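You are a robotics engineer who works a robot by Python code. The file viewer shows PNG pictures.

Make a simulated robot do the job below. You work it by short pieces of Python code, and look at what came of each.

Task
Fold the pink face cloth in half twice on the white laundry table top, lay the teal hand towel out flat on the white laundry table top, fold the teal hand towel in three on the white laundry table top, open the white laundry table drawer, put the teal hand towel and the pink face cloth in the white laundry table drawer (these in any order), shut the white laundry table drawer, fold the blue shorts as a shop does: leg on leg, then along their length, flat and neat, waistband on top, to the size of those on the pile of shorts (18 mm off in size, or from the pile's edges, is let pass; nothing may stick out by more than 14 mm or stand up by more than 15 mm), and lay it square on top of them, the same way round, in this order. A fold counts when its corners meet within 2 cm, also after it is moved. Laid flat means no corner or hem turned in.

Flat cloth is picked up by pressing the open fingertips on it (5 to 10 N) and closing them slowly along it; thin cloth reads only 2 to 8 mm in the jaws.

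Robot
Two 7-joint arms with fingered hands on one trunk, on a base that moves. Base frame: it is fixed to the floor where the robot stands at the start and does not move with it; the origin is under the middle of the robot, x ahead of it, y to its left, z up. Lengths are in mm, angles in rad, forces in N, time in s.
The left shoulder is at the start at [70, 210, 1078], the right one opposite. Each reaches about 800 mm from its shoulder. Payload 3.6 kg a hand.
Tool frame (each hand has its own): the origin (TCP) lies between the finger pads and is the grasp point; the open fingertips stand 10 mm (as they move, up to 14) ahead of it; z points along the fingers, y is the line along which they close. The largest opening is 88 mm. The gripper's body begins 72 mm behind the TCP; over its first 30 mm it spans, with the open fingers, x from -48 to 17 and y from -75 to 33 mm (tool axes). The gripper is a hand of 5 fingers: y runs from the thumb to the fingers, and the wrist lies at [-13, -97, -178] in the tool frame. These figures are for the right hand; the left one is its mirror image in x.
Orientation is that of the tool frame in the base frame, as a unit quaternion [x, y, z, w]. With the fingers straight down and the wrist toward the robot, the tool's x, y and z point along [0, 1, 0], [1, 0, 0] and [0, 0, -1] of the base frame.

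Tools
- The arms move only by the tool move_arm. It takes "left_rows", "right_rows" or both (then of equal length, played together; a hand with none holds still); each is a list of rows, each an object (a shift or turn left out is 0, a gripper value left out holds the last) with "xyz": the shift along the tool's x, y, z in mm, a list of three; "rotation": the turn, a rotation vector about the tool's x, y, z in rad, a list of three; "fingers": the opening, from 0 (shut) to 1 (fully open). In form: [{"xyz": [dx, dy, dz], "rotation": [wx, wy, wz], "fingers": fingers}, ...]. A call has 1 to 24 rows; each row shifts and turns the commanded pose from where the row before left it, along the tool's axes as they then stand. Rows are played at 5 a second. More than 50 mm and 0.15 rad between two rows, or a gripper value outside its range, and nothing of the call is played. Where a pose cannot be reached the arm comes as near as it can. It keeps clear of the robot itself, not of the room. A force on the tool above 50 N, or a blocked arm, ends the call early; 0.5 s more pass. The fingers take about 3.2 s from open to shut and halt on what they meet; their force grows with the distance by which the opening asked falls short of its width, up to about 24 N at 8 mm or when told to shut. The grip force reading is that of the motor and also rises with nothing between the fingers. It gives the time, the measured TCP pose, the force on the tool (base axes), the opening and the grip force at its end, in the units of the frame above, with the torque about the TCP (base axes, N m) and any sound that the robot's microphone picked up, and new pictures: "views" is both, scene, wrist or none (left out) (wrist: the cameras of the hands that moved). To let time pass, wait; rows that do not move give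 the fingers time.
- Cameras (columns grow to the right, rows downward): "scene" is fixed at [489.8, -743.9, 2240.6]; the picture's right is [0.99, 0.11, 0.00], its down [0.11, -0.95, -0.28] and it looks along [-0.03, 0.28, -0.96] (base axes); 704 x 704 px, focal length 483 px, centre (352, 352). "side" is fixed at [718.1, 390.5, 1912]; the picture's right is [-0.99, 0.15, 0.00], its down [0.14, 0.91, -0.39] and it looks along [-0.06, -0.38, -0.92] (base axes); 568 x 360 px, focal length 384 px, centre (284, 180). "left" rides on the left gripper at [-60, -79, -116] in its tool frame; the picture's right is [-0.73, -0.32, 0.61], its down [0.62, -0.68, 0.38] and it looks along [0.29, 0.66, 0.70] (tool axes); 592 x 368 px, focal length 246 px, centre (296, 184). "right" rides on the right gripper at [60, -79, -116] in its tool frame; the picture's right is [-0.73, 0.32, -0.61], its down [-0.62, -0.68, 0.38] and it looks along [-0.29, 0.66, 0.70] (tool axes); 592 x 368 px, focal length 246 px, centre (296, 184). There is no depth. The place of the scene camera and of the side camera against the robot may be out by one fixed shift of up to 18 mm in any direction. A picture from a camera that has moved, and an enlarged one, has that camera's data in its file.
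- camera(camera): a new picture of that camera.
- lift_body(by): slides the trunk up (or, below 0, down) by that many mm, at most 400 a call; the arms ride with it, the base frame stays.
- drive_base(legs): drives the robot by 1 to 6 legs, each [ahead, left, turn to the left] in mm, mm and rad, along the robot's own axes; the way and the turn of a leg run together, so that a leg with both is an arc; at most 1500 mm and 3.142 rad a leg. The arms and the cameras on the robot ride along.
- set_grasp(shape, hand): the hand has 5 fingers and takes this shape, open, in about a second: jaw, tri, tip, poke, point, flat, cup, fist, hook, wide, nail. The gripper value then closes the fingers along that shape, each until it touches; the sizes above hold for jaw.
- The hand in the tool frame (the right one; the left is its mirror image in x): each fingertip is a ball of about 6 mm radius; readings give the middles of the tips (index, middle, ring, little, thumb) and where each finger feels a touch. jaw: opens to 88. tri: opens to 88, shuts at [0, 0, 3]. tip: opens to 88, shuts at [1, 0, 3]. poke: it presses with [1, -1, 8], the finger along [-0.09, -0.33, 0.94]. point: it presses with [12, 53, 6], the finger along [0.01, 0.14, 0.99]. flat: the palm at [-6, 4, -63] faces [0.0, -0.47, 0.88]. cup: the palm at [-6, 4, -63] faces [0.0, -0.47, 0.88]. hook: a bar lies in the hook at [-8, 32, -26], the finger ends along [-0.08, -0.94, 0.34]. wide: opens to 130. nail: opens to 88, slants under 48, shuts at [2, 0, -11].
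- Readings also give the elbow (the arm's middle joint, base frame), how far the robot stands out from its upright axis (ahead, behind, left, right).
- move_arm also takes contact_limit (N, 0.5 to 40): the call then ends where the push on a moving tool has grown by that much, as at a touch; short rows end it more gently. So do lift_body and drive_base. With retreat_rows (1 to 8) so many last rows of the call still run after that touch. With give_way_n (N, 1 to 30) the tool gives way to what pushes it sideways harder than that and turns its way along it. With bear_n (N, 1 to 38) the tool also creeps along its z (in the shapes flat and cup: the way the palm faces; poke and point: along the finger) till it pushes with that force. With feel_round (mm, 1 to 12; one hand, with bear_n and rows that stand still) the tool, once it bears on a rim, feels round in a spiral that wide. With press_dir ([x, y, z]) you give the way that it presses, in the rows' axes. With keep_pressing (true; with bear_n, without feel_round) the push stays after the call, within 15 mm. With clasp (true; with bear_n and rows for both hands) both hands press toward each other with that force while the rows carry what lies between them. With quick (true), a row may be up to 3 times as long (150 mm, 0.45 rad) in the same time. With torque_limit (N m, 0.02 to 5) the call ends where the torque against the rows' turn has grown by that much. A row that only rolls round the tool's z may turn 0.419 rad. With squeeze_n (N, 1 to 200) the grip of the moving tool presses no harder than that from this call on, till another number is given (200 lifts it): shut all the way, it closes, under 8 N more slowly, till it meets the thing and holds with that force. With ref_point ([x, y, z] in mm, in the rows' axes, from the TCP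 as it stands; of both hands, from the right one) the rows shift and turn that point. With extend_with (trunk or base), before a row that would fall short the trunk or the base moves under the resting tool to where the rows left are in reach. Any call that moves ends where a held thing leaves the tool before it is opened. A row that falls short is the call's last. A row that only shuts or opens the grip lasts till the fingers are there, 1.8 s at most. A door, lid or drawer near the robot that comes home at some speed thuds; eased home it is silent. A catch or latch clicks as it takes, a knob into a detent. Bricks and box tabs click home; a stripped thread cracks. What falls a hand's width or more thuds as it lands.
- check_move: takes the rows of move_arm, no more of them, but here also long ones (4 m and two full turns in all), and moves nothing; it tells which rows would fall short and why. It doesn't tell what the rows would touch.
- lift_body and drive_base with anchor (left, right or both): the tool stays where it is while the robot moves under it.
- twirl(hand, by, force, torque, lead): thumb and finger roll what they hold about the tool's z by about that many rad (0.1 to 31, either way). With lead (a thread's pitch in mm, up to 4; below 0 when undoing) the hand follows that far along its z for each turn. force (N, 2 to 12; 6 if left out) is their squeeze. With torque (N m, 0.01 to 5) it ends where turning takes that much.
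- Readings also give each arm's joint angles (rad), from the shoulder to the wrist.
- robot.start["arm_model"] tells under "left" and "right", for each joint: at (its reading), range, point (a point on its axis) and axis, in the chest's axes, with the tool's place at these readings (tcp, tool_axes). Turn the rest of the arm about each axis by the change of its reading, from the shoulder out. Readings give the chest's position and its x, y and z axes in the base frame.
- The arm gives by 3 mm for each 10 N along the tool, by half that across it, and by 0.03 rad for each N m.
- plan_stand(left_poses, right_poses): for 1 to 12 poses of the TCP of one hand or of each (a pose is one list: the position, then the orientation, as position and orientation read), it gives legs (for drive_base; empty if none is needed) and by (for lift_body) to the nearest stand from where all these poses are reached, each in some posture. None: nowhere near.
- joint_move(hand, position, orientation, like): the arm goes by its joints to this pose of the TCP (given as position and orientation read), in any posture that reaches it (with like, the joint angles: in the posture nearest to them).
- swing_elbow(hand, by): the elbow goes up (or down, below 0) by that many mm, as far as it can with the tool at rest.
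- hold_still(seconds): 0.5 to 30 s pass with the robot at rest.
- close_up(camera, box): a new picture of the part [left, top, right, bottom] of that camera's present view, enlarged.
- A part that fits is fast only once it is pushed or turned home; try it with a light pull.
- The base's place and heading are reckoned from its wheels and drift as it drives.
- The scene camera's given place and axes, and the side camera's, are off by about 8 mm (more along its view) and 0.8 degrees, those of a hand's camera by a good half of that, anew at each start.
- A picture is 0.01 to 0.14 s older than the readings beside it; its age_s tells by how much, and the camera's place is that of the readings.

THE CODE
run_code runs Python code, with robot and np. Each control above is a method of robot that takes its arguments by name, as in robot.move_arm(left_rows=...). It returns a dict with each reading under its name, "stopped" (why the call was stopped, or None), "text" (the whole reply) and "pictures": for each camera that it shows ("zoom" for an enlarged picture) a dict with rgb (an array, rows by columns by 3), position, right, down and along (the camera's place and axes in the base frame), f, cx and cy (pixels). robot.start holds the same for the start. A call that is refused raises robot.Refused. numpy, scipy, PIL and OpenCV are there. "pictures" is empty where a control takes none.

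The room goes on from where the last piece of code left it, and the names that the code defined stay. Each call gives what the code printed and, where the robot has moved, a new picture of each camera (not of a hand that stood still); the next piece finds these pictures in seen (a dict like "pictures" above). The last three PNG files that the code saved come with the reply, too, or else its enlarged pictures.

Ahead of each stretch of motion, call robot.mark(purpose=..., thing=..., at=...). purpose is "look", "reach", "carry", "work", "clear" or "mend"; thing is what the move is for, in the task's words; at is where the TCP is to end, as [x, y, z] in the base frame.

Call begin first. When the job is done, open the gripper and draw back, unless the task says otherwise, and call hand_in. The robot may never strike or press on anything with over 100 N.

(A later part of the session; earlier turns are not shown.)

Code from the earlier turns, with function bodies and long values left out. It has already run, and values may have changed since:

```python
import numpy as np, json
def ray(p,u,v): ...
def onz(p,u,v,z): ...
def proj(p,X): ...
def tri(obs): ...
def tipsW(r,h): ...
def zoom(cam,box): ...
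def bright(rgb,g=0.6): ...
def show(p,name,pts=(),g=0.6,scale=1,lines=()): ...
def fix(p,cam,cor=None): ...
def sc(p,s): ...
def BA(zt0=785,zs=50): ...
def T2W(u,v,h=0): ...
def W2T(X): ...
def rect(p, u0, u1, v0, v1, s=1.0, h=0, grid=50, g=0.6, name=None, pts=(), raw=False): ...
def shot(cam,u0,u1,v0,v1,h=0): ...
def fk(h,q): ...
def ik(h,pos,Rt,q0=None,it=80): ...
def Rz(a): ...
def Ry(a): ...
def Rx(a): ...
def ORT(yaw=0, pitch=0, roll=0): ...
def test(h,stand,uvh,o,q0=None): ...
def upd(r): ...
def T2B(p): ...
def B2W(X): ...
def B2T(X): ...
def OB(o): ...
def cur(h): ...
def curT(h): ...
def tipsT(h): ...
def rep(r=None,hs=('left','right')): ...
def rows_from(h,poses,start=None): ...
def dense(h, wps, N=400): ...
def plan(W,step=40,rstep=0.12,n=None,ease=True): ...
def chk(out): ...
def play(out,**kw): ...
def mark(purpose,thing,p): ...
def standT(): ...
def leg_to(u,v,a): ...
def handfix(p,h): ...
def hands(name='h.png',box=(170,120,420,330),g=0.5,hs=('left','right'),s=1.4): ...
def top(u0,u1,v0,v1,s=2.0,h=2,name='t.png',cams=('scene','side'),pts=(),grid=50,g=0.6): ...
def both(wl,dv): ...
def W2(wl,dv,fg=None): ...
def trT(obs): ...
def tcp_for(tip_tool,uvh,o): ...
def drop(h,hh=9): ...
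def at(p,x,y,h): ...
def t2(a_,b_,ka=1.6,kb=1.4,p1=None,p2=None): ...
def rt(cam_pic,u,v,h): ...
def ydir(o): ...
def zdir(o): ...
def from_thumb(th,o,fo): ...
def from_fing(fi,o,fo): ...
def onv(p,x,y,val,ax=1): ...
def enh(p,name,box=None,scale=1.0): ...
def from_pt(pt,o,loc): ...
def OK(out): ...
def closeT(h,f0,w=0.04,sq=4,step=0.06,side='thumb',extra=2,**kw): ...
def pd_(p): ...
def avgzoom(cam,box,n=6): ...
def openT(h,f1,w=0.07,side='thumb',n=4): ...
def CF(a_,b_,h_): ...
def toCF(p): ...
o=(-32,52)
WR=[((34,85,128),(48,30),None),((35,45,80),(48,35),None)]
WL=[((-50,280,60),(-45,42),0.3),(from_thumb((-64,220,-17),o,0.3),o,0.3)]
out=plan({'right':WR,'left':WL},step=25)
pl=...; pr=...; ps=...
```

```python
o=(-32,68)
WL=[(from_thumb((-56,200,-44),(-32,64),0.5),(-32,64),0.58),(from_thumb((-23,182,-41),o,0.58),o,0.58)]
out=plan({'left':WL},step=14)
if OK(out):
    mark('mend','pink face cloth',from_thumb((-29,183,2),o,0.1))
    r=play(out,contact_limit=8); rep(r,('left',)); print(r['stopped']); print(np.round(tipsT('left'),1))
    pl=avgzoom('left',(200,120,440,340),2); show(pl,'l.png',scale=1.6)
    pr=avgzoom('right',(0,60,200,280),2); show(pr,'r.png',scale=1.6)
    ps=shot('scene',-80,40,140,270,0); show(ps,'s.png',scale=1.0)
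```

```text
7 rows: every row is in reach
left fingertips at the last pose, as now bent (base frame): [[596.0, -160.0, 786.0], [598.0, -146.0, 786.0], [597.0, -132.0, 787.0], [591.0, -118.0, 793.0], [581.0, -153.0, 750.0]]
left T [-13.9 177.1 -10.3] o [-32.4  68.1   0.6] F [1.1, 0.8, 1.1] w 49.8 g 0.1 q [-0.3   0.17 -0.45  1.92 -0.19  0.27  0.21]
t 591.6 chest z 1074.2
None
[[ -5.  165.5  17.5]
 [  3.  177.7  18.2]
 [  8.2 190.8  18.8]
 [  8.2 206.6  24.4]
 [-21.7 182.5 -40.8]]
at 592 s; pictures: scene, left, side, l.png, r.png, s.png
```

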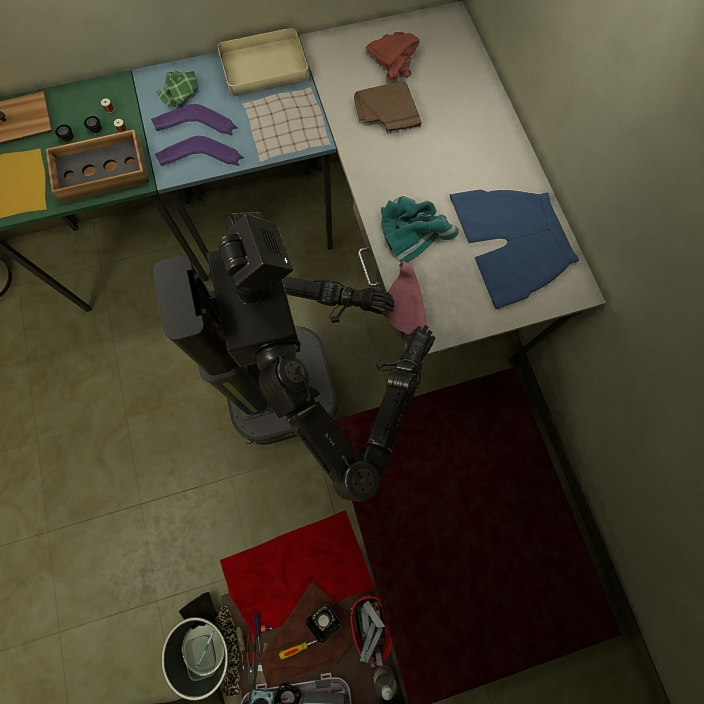

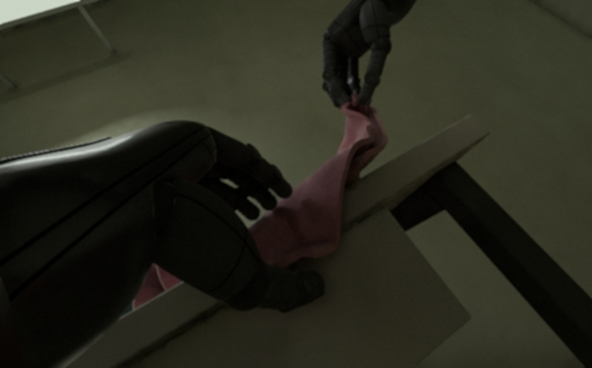

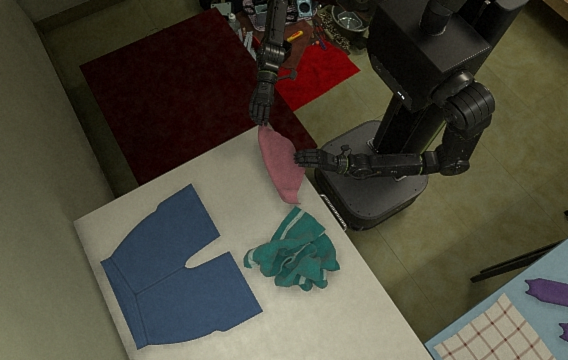

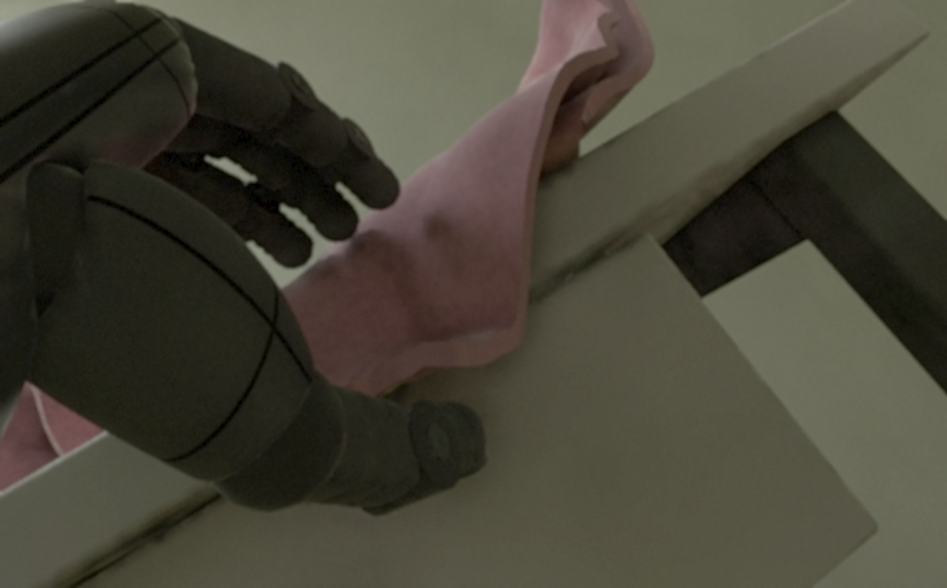

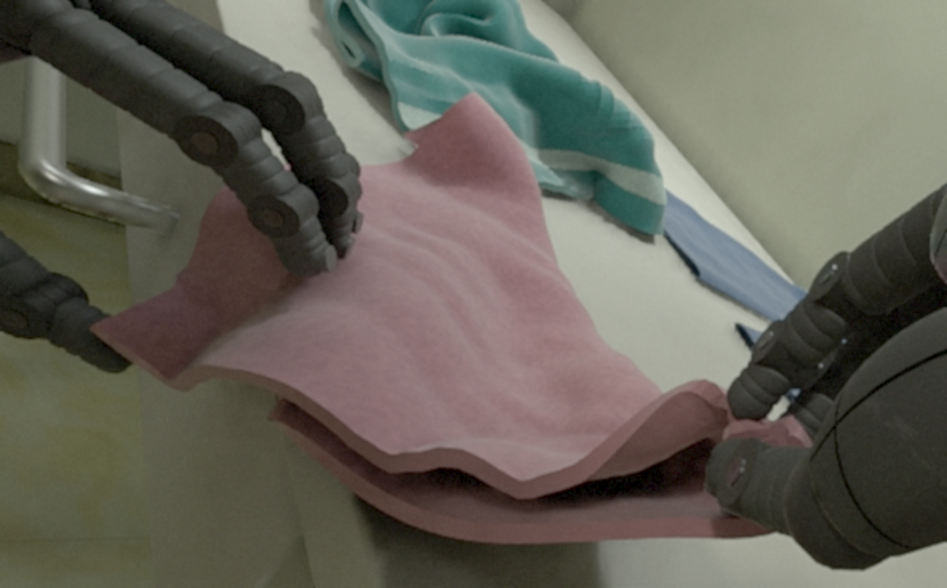

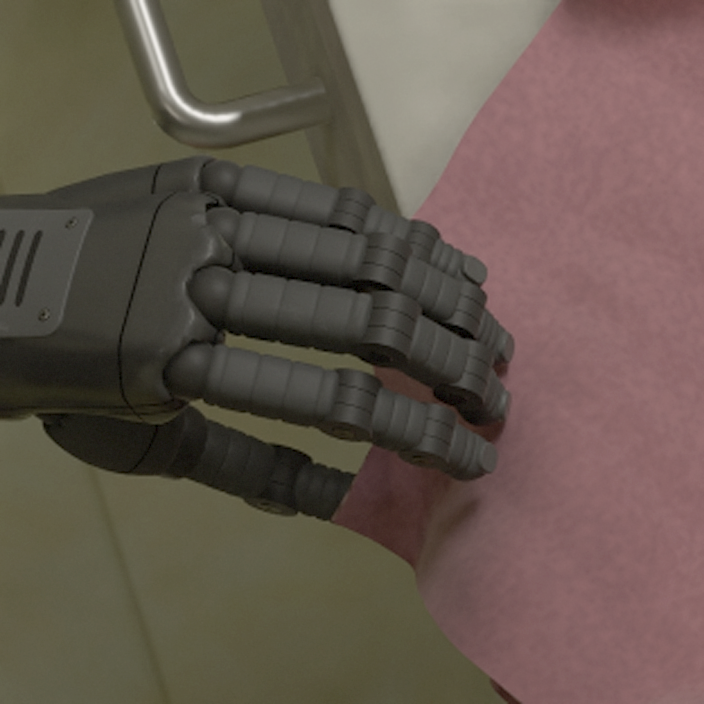

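```python
print('TL',trT([(ps,332,520),(pl,515/1.6,325/1.6),(pr,90/1.6,326/1.6)]))
o=(-32,68)
WL=[(from_thumb((-16,179,-36),o,0.52),o,0.52),(from_thumb((-17,179,-22),o,0.42),o,0.42),(from_thumb((-24,180,-8),o,0.3),o,0.3),(from_thumb((-28,181,2),o,0.2),o,0.2)]
out=plan({'left':WL},step=7,ease=False)
if OK(out):
    r=play(out); rep(r,('left',)); print(r['stopped']); print(np.round(tipsT('left'),1))
    pl=avgzoom('left',(200,120,440,340),2); show(pl,'l.png',scale=1.6)
    pr=avgzoom('right',(0,60,200,280),2); show(pr,'r.png',scale=1.6)
    ps=shot('scene',-80,40,140,270,0); show(ps,'s.png',scale=1.0)
```

```text
TL (array([-34.3, 170. , -26.2]), [5.0, 6.5, 1.8])
6 rows: every row is in reach
left fingertips at the last pose, as now bent (base frame): [[589.0, -163.0, 825.0], [591.0, -148.0, 825.0], [591.0, -135.0, 826.0], [584.0, -121.0, 831.0], [565.0, -154.0, 767.0]]
left T [-25.6 179.6  17.2] o [-31.   68.   -0.7] F [0.2, 0.9, 1.1] w 20.4 g 4.3 q [-0.34  0.2  -0.46  2.04 -0.19  0.19  0.22]
t 593.4 chest z 1074.2
None
[[-20.2 170.6  29.9]
 [-12.8 182.3  31.2]
 [ -8.7 197.5  28.1]
 [ -9.6 213.   33.1]
 [-29.2 181.4   2.3]]
at 594 s; pictures: scene, left, side, l.png, r.png, s.png
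```

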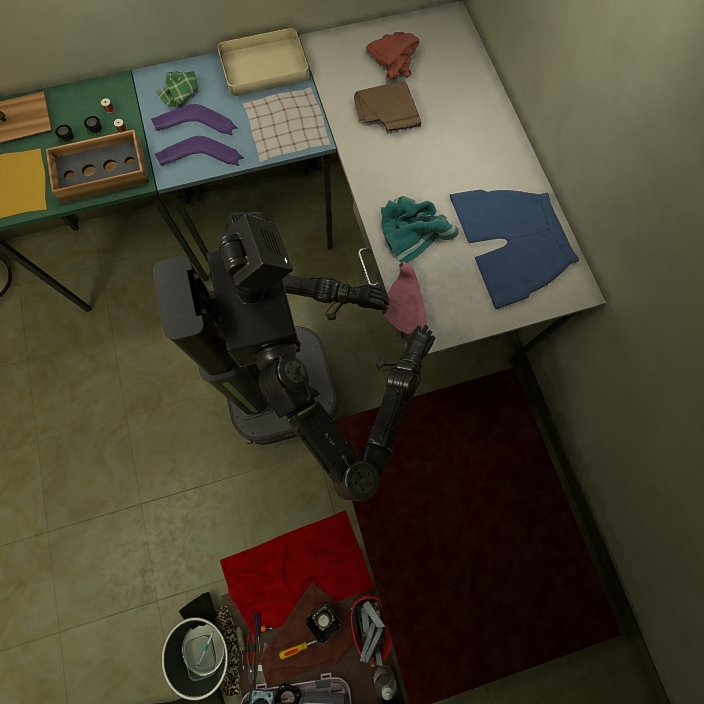

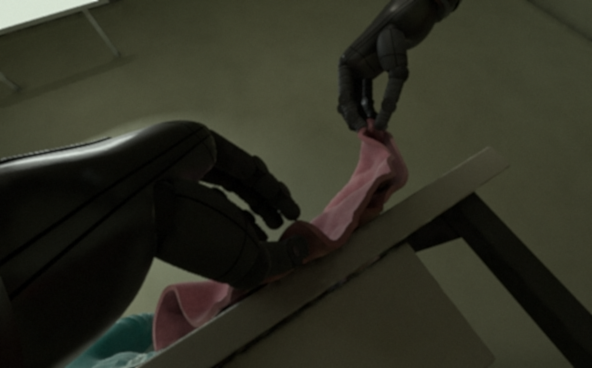

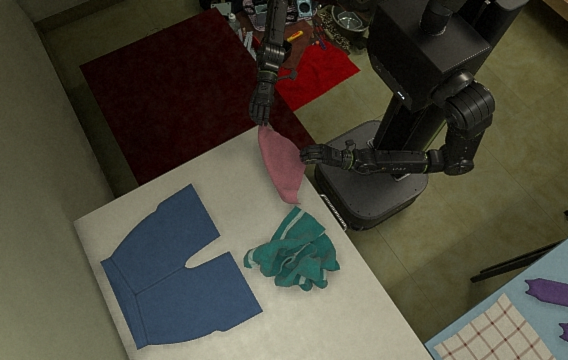

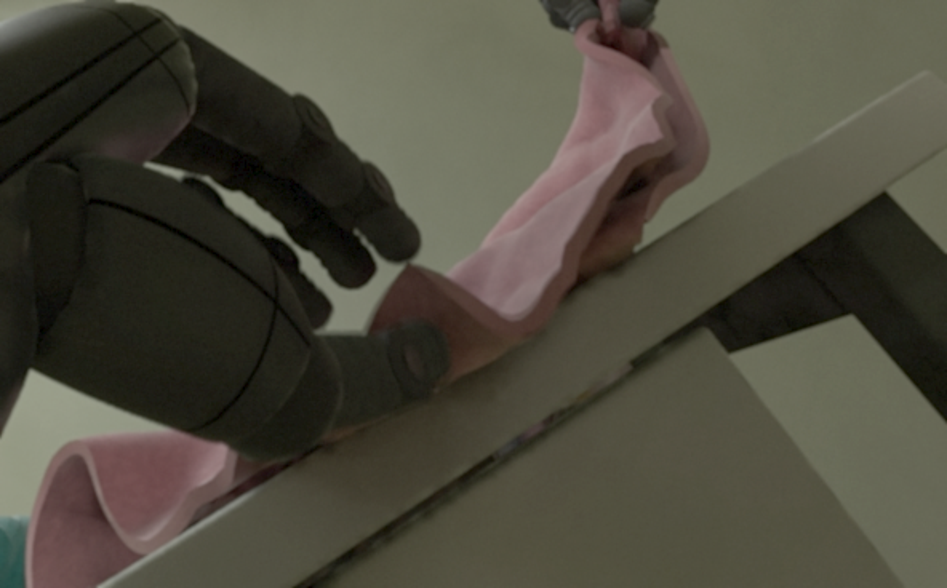

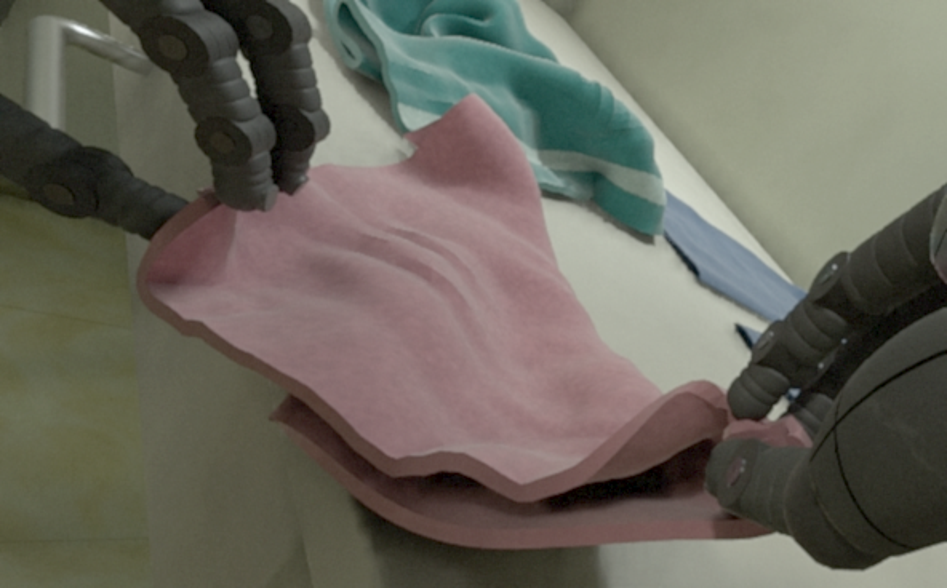

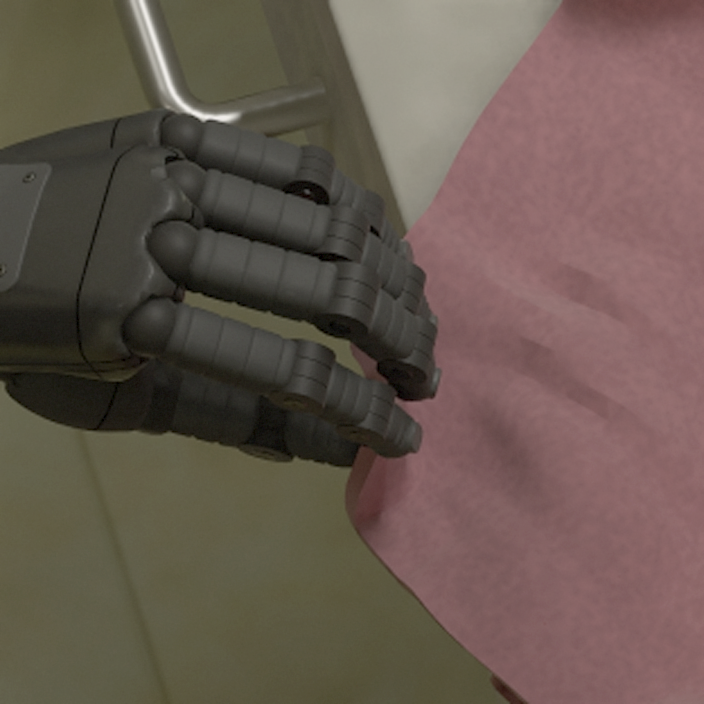

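```python
o=(-32,33)
WL=[(from_thumb((-29,181,3),(-32,62),0.4),(-32,62),0.42),(from_thumb((-29,181,5),(-32,45),0.42),(-32,45),0.42),(from_thumb((-28,180,6),o,0.36),o,0.36)]
out=plan({'left':WL},step=8,rstep=0.1,ease=False)
if OK(out):
    r=play(out); rep(r,('left',)); print(r['stopped']); print(np.round(tipsT('left'),1))
    pl=avgzoom('left',(220,140,400,320),2); show(pl,'l.png',scale=1.6)
    pr=avgzoom('right',(0,60,160,220),2); show(pr,'r.png',scale=1.6)
    ps=shot('scene',-80,40,140,270,0); show(ps,'s.png',scale=1.0)
```

```text
7 rows: every row is in reach
left fingertips at the last pose, as now bent (base frame): [[600.0, -166.0, 805.0], [605.0, -153.0, 807.0], [603.0, -138.0, 805.0], [601.0, -126.0, 815.0], [582.0, -158.0, 793.0]]
left T [-13.8 170.8  20.1] o [-32.2  33.    0.3] F [0.4, 0.9, 1.6] w 32.1 g 0.0 q [-0.04  0.26 -0.61  2.3  -0.02 -0.9   0.22]
t 595.7 chest z 1074.2
None
[[  0.9 155.4  29.5]
 [  7.3 166.9  28.9]
 [ 14.8 179.8  31.7]
 [ 16.6 194.5  40.5]
 [-28.4 180.2   7. ]]
at 596 s; pictures: scene, left, side, l.png, r.png, s.png
```

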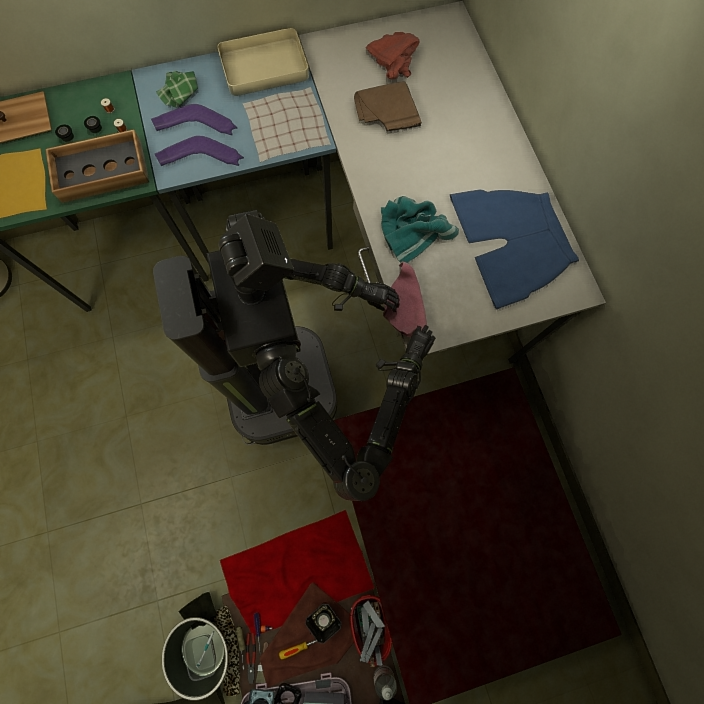

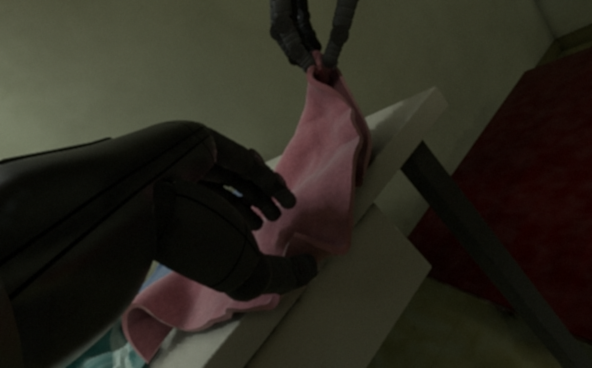

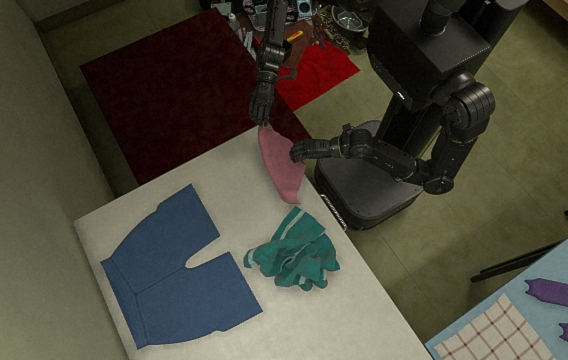

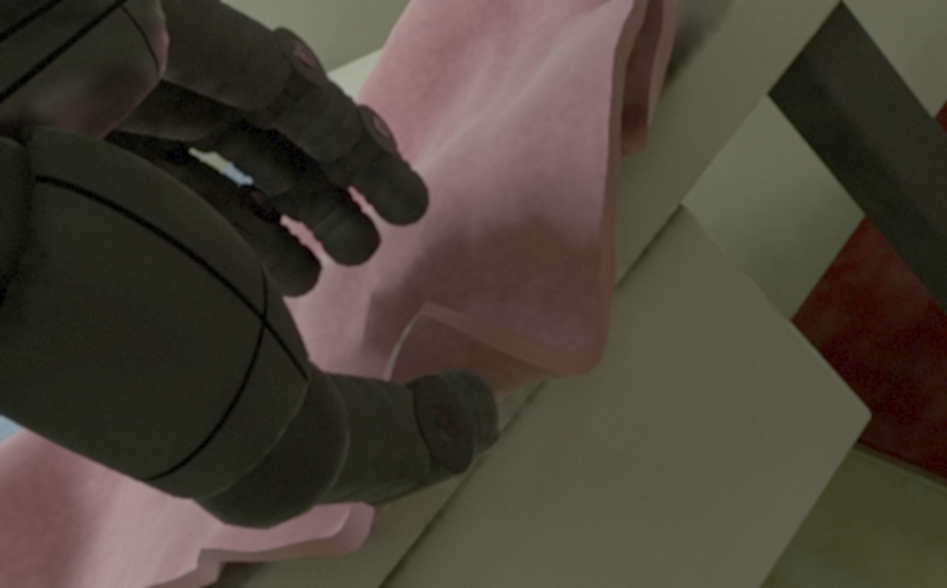

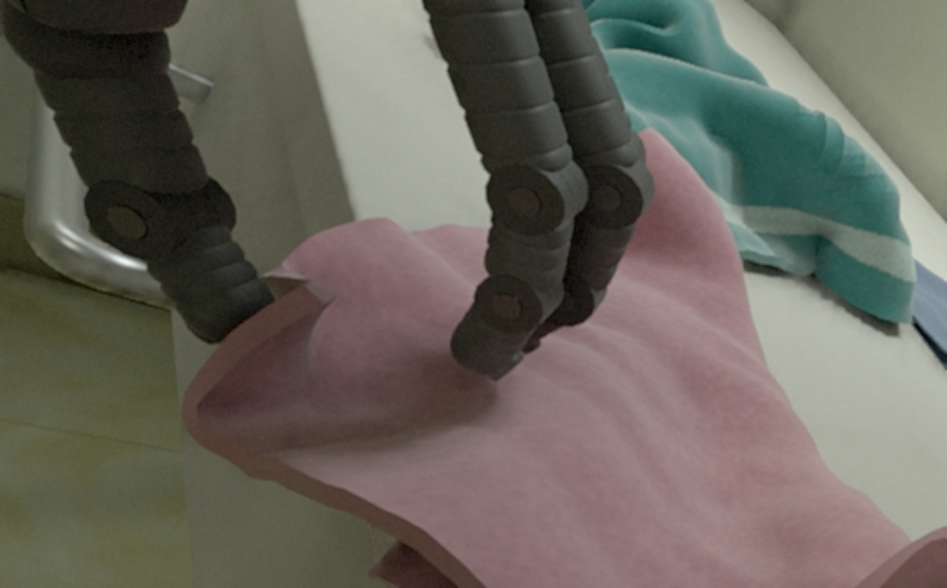

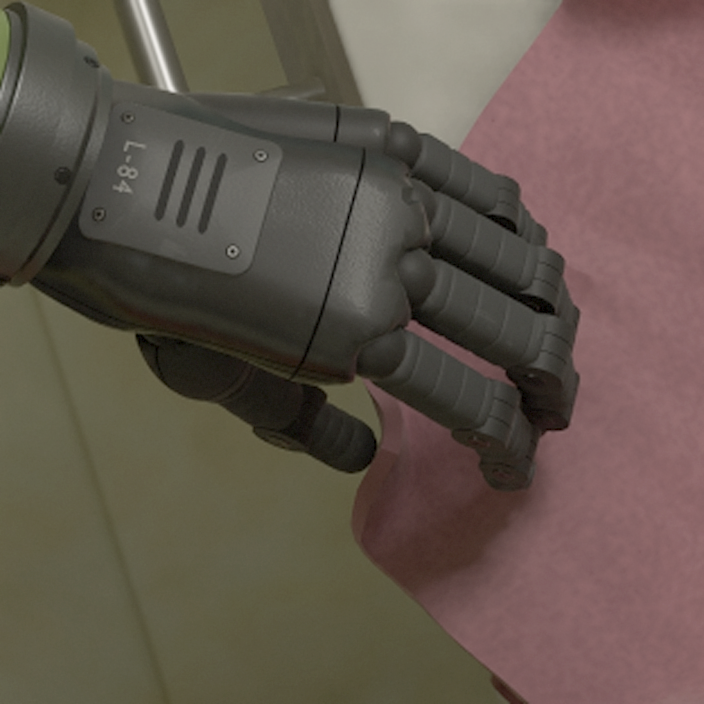

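```python
o=(-34,14)
WL=[(from_thumb((-30,180,4.5),o,0.3),o,0.3)]
out=plan({'left':WL},step=8,rstep=0.1,ease=False)
if OK(out):
    r=play(out,contact_limit=7); rep(r,('left',)); print(r['stopped']); print(np.round(tipsT('left'),1))
    WL=[(from_thumb((-33,181,1),o,0.15),o,0.15),(from_thumb((-35,182,0),o,0.06),o,0.0)]
    out=plan({'left':WL},step=3.5,ease=False)
    fs=np.linspace(0.25,0,len(out['left_rows']))
    for rw,ff in zip(out['left_rows'],fs): rw['fingers']=float(ff)
    out['left_rows']+= [{'fingers':0}]*4
    r=play(out,squeeze_n=6); rep(r,('left',)); print(r['stopped']); print(np.round(tipsT('left'),1))
    pl=avgzoom('left',(220,140,400,320),2); show(pl,'l.png',scale=1.6)
    pr=avgzoom('right',(0,60,160,220),2); show(pr,'r.png',scale=1.6)
    ps=shot('scene',-80,40,140,270,0); show(ps,'s.png',scale=1.0)
```

```text
4 rows: every row is in reach
left fingertips at the last pose, as now bent (base frame): [[610.0, -170.0, 794.0], [613.0, -157.0, 794.0], [616.0, -143.0, 796.0], [616.0, -130.0, 807.0], [569.0, -157.0, 785.0]]
left T [-14.7 169.4  12.1] o [-34.1  14.1   0. ] F [0.3, 0.5, 0.1] w 27.3 g 0.1 q [ 0.21  0.23 -0.66  2.25  0.16 -1.38  0.25]
t 597.1 chest z 1073.4
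None
[[ -1.9 153.9  13.7]
 [  5.7 165.5  13.2]
 [ 13.9 177.   17. ]
 [ 20.8 188.2  26.1]
 [-29.8 180.5   5.8]]
left T [-27.2 177.    4.8] o [-34.1  14.    0. ] F [0.5, 0.4, 0.8] w 11.7 g 5.5 q [ 0.16  0.27 -0.66  2.29  0.15 -1.35  0.25]
t 599.1 chest z 1073.4
None
[[-23.3 168.2   5. ]
 [-14.1 179.5   5.3]
 [ -9.9 193.3   5.8]
 [ -3.  203.7  16.2]
 [-32.3 178.8   3.2]]
at 599 s; pictures: scene, left, side, l.png, r.png, s.png
```

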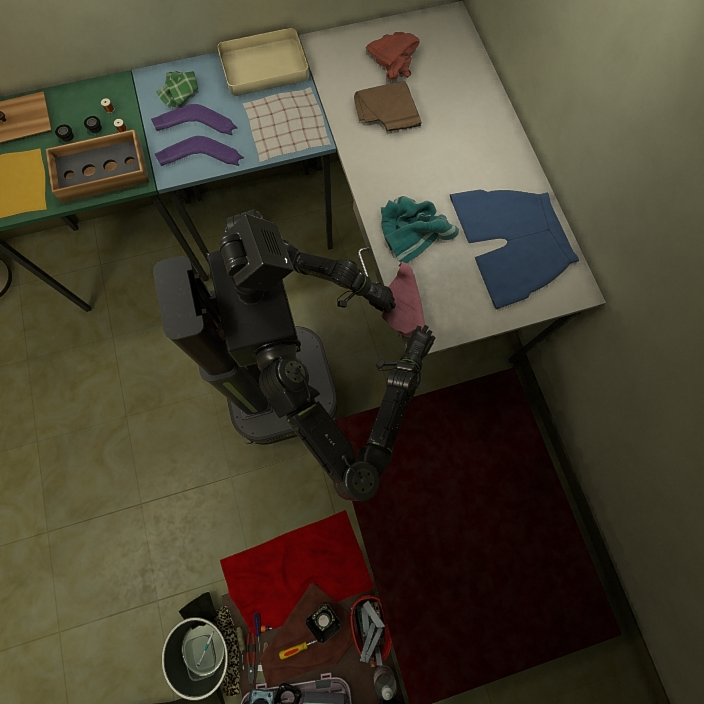

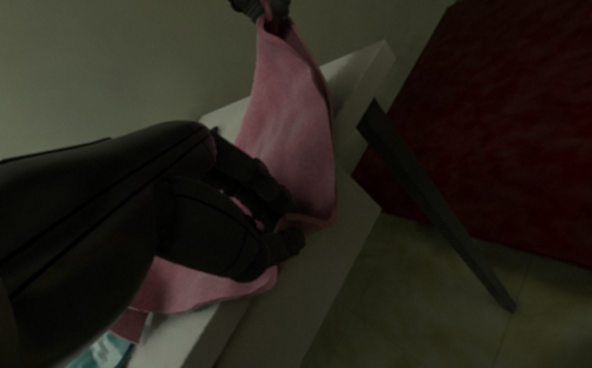

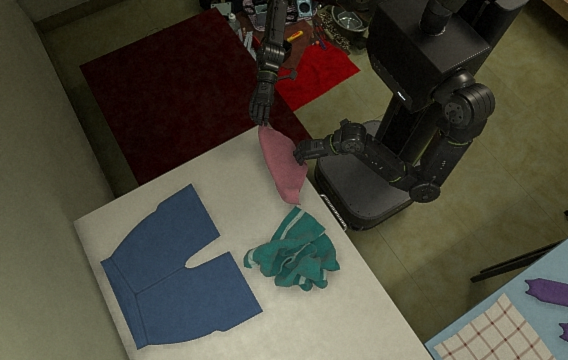

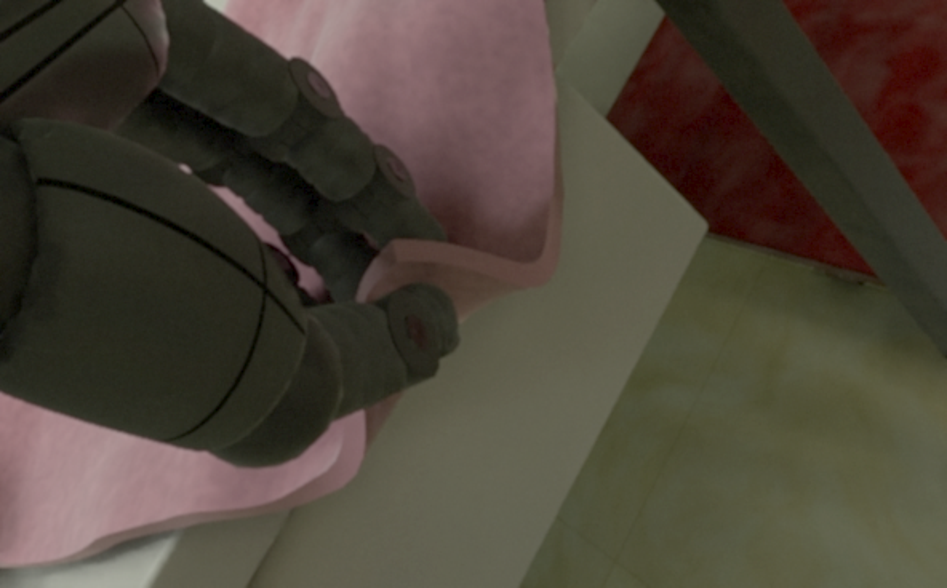

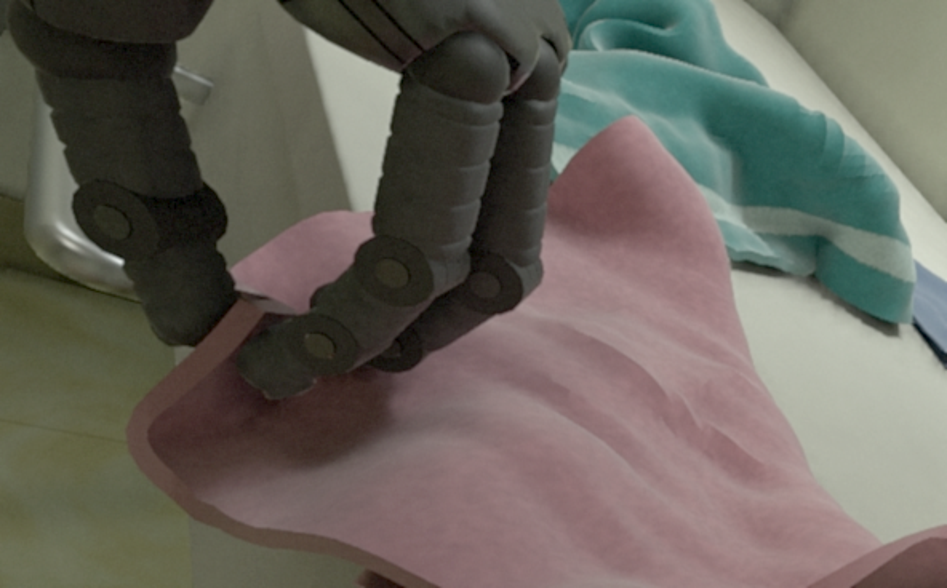

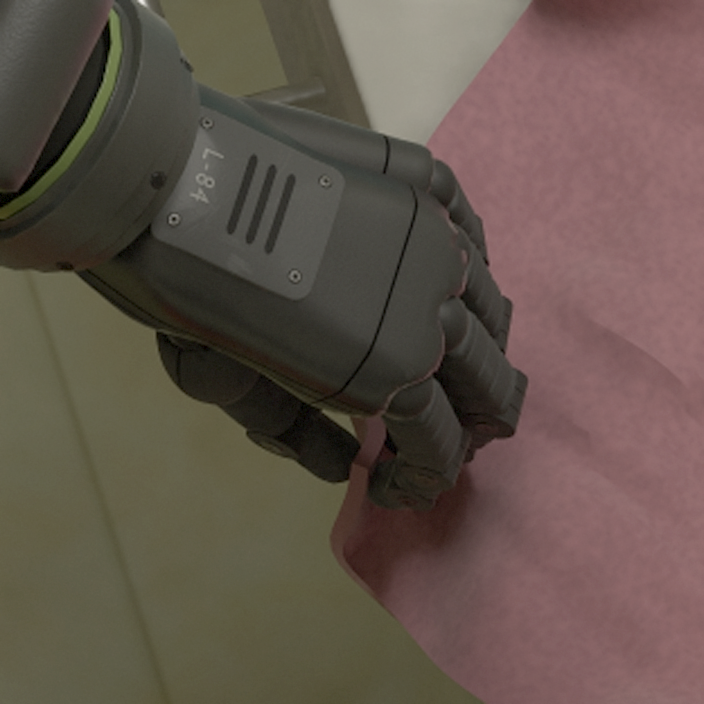

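```python
WR=[((33,45,130),(48,30),None),((25,46,190),(47,25),None),((5,46,240),(46,20),None),((-24,45,228),(46,20),None),((-24,45,196),(46,20),None)]
WL=[((-10,212,85),(-42,18),None),((0,236,180),(-45,16),None),((-2,240,252),(-42,12),None),((-30,241,242),(-40,10),None),((-30,241,210),(-40,10),None)]
for x,y in zip(WR,WL): print(np.round(np.linalg.norm(np.array(x[0])-np.array(y[0]))),end=' ')
out=plan({'right':WR,'left':WL},step=18)
if OK(out):
    mark('mend','pink face cloth',WR[-1][0])
    r=play(out); rep(r); print(r['stopped'])
    pl=handfix(robot.camera(camera='left')['pictures']['left'],'left'); show(pl,'l.png',scale=2)
    pr=handfix(robot.camera(camera='right')['pictures']['right'],'right'); show(pr,'r.png',scale=2)
    pd=shot('side',-200,120,-100,340,80); show(pd,'d.png',scale=2)
```

```text
178.0 192.0 194.0 197.0 197.0 23 rows: every row is in reach
left fingertips at the last pose, as now bent (base frame): [[555.0, -108.0, 989.0], [560.0, -95.0, 989.0], [560.0, -80.0, 990.0], [564.0, -68.0, 1000.0], [542.0, -100.0, 988.0]]
right fingertips at the last pose, as now bent (base frame): [[628.0, -268.0, 977.0], [642.0, -272.0, 976.0], [652.0, -284.0, 978.0], [663.0, -290.0, 988.0], [625.0, -285.0, 972.0]]
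left T [-29.9 241.4 209.5] o [-40.1   9.9  -0.5] F [0.1, 0.4, 1.0] w 11.4 g 5.8 q [ 1.6   0.93 -1.29  2.42  1.2  -1.2   0.89]
right T [-24.7  45.8 196.2] o [45.8 20.2 -0.2] F [0.2, -0.8, -0.2] w 8.7 g 5.3 q [ 1.37  1.3  -1.19  2.45  1.28 -0.79  0.47]
t 604.4 chest z 1073.8
None
at 605 s; pictures: scene, right, left, side, l.png, r.png, d.png
```

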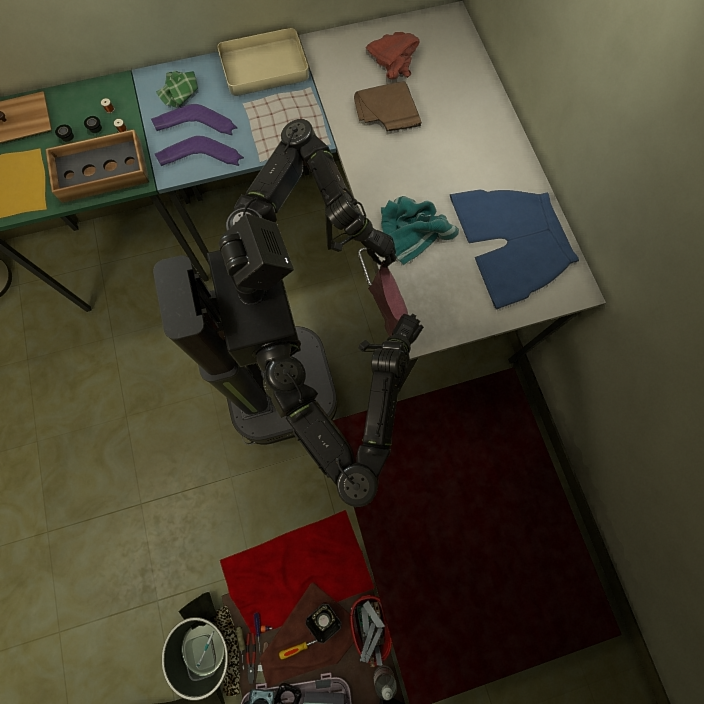

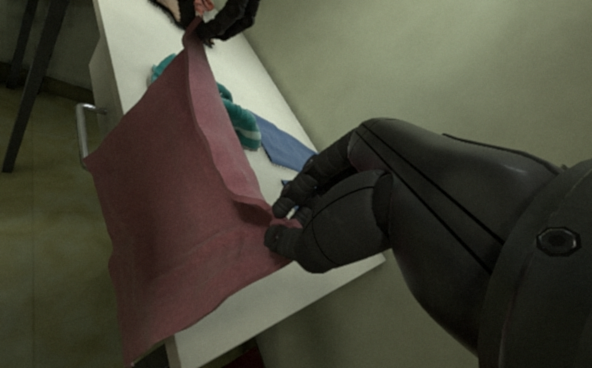

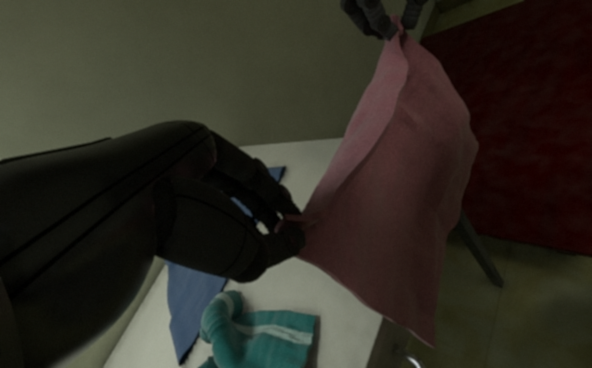

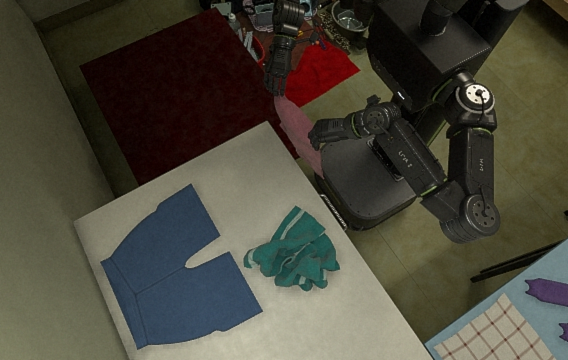

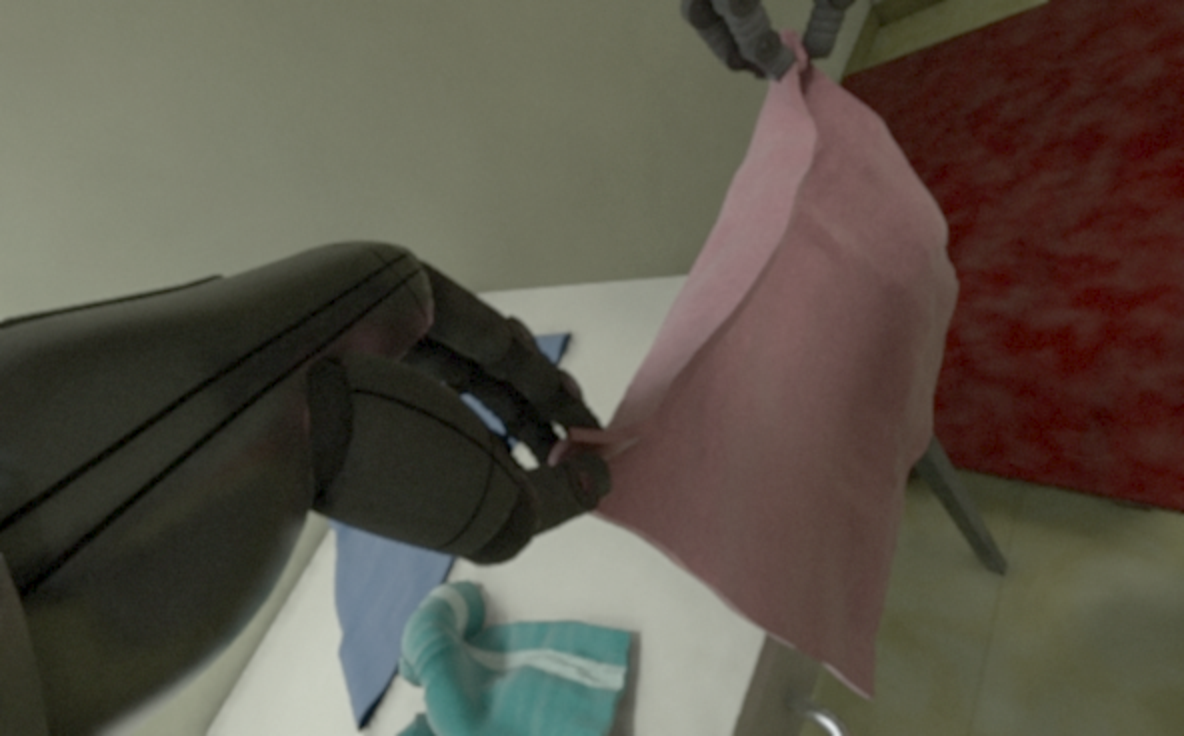

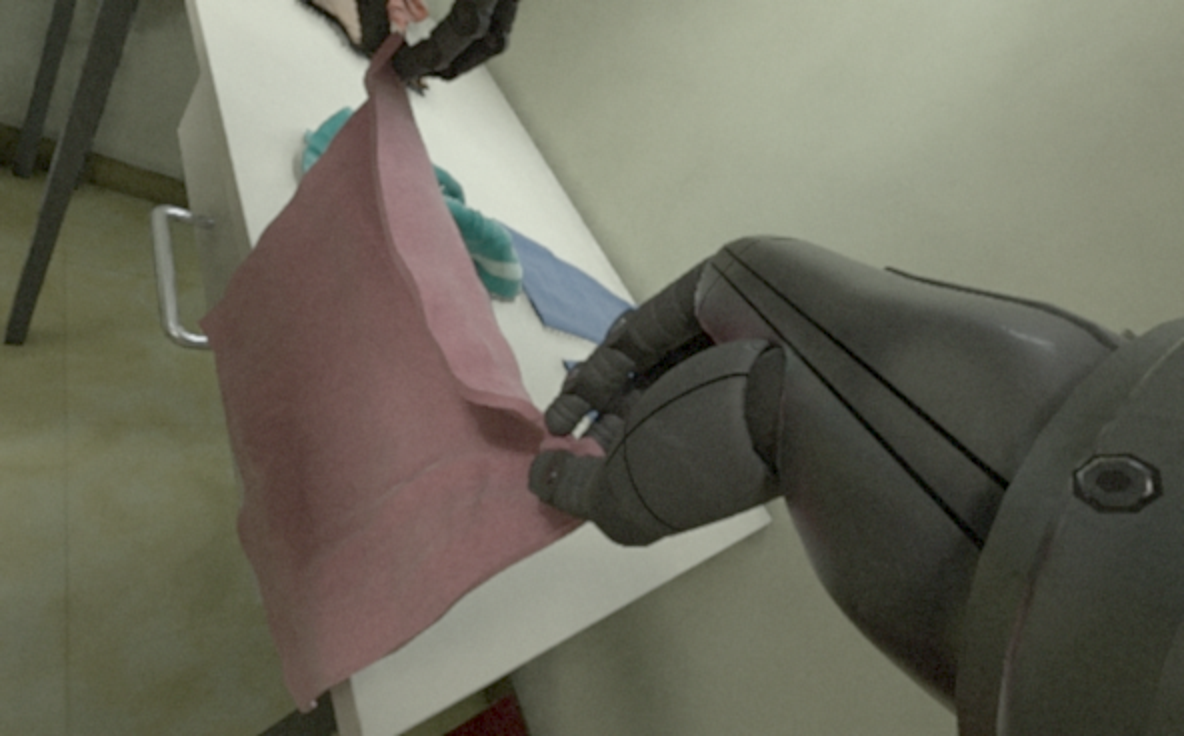

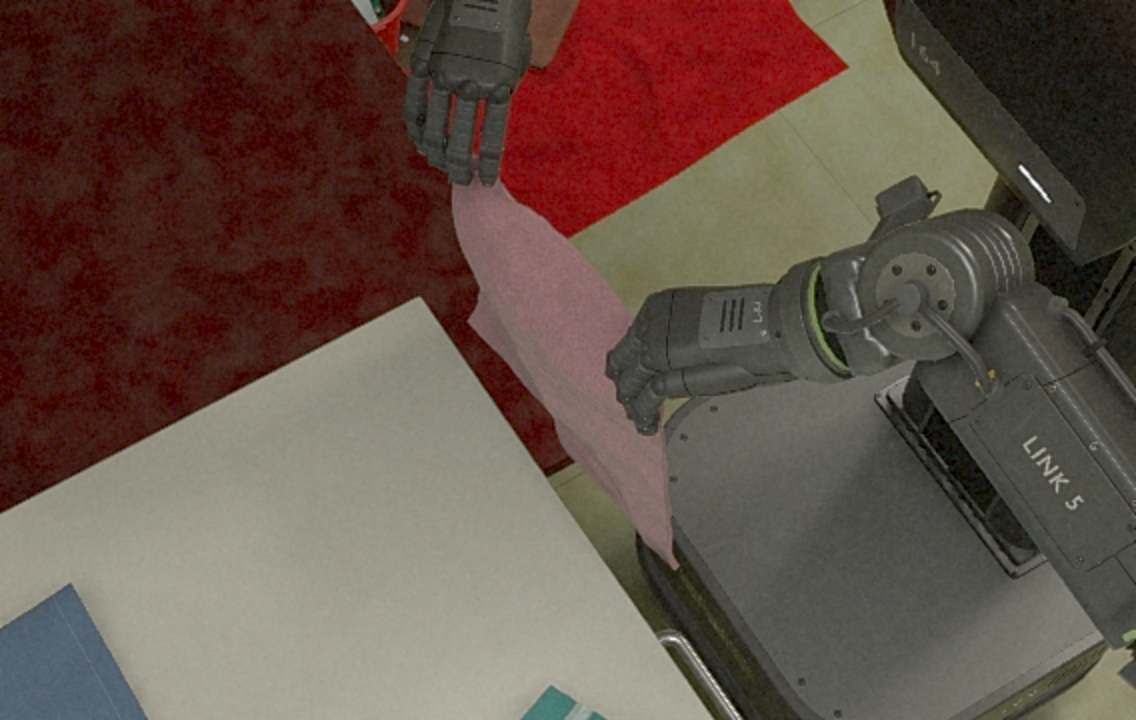

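```python
print('BL',trT([(pl,872/2,697/2),(pr,200/2,325/2),(pd,677/2,568/2)]))
print('BR',trT([(pr,308/2,708/2),(pd,470/2,320/2)]))
print('kink',trT([(pr,465/2,395/2),(pl,815/2,130/2)]))
print('mid',trT([(pr,395/2,260/2),(pl,760/2,275/2)]))
ps=shot('scene',-120,60,0,300,100); show(ps,'s.png',scale=1.3)
```

```text
BL (array([-40.2, 272.3, -20.6]), [6.5, 9.7, 4.6])
BR (array([-18.1,  31.5,  -8.2]), [3.5, 3.5])
kink (array([-33.7,  80.5, 176.6]), [0.4, 0.4])
mid (array([-32.9, 148.1, 170.5]), [1.6, 1.6])
at 607 s; pictures: s.png
```

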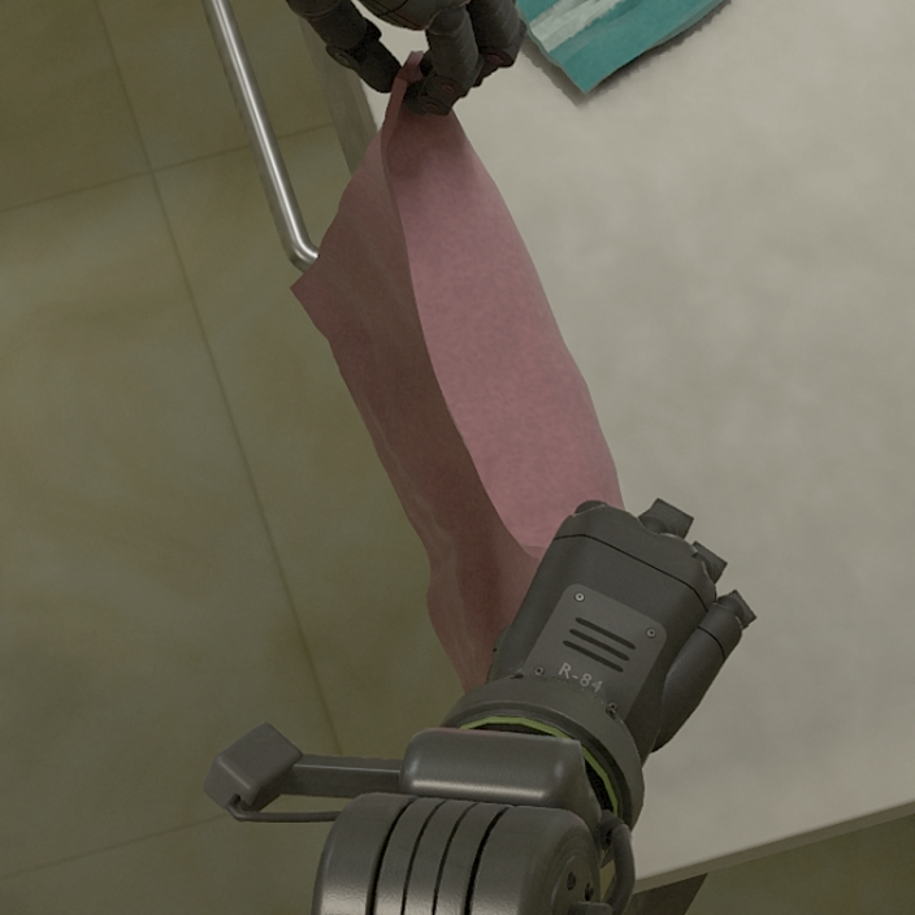

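```python
WR=[((20,43,194),(44,20),None),((65,49,178),(44,20),None),((105,55,140),(45,20),None),((135,60,108),(46,20),None)]
WL=[((10,248,207),(-36,10),None),((45,255,186),(-34,10),None),((80,260,152),(-33,10),None),((105,264,126),(-33,10),None)]
for x,y in zip(WR,WL): print(np.round(np.linalg.norm(np.array(x[0])-np.array(y[0]))),end=' ')
out=plan({'right':WR,'left':WL},step=16)
if OK(out):
    mark('work','pink face cloth',WR[-1][0])
    r=play(out); rep(r); print(r['stopped'])
    pl=handfix(robot.camera(camera='left')['pictures']['left'],'left'); show(pl,'l.png',scale=2)
    pr=handfix(robot.camera(camera='right')['pictures']['right'],'right'); show(pr,'r.png',scale=2)
    top(-80,200,-20,340,2.2,4,'top.png')
```

```text
206.0 207.0 207.0 207.0 16 rows: every row is in reach
left fingertips at the last pose, as now bent (base frame): [[671.0, -33.0, 906.0], [674.0, -20.0, 906.0], [673.0, -5.0, 908.0], [675.0, 7.0, 918.0], [657.0, -27.0, 905.0]]
right fingertips at the last pose, as now bent (base frame): [[768.0, -194.0, 888.0], [783.0, -197.0, 888.0], [793.0, -209.0, 889.0], [804.0, -215.0, 900.0], [766.0, -211.0, 883.0]]
left T [105.9 265.5 126.8] o [-33.   10.2   0.6] F [0.3, 0.5, -0.5] w 11.4 g 5.6 q [ 1.43  0.84 -1.42  1.99  0.98 -0.98  0.72]
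right T [134.9  60.7 107.5] o [46.  20.   0.1] F [-0.1, 0.1, 0.1] w 8.4 g 5.1 q [ 1.25  0.91 -1.32  1.81  1.32 -0.62  0.08]
t 610.8 chest z 1073.8
None
at 611 s; pictures: scene, right, left, side, l.png, r.png, top.png
```

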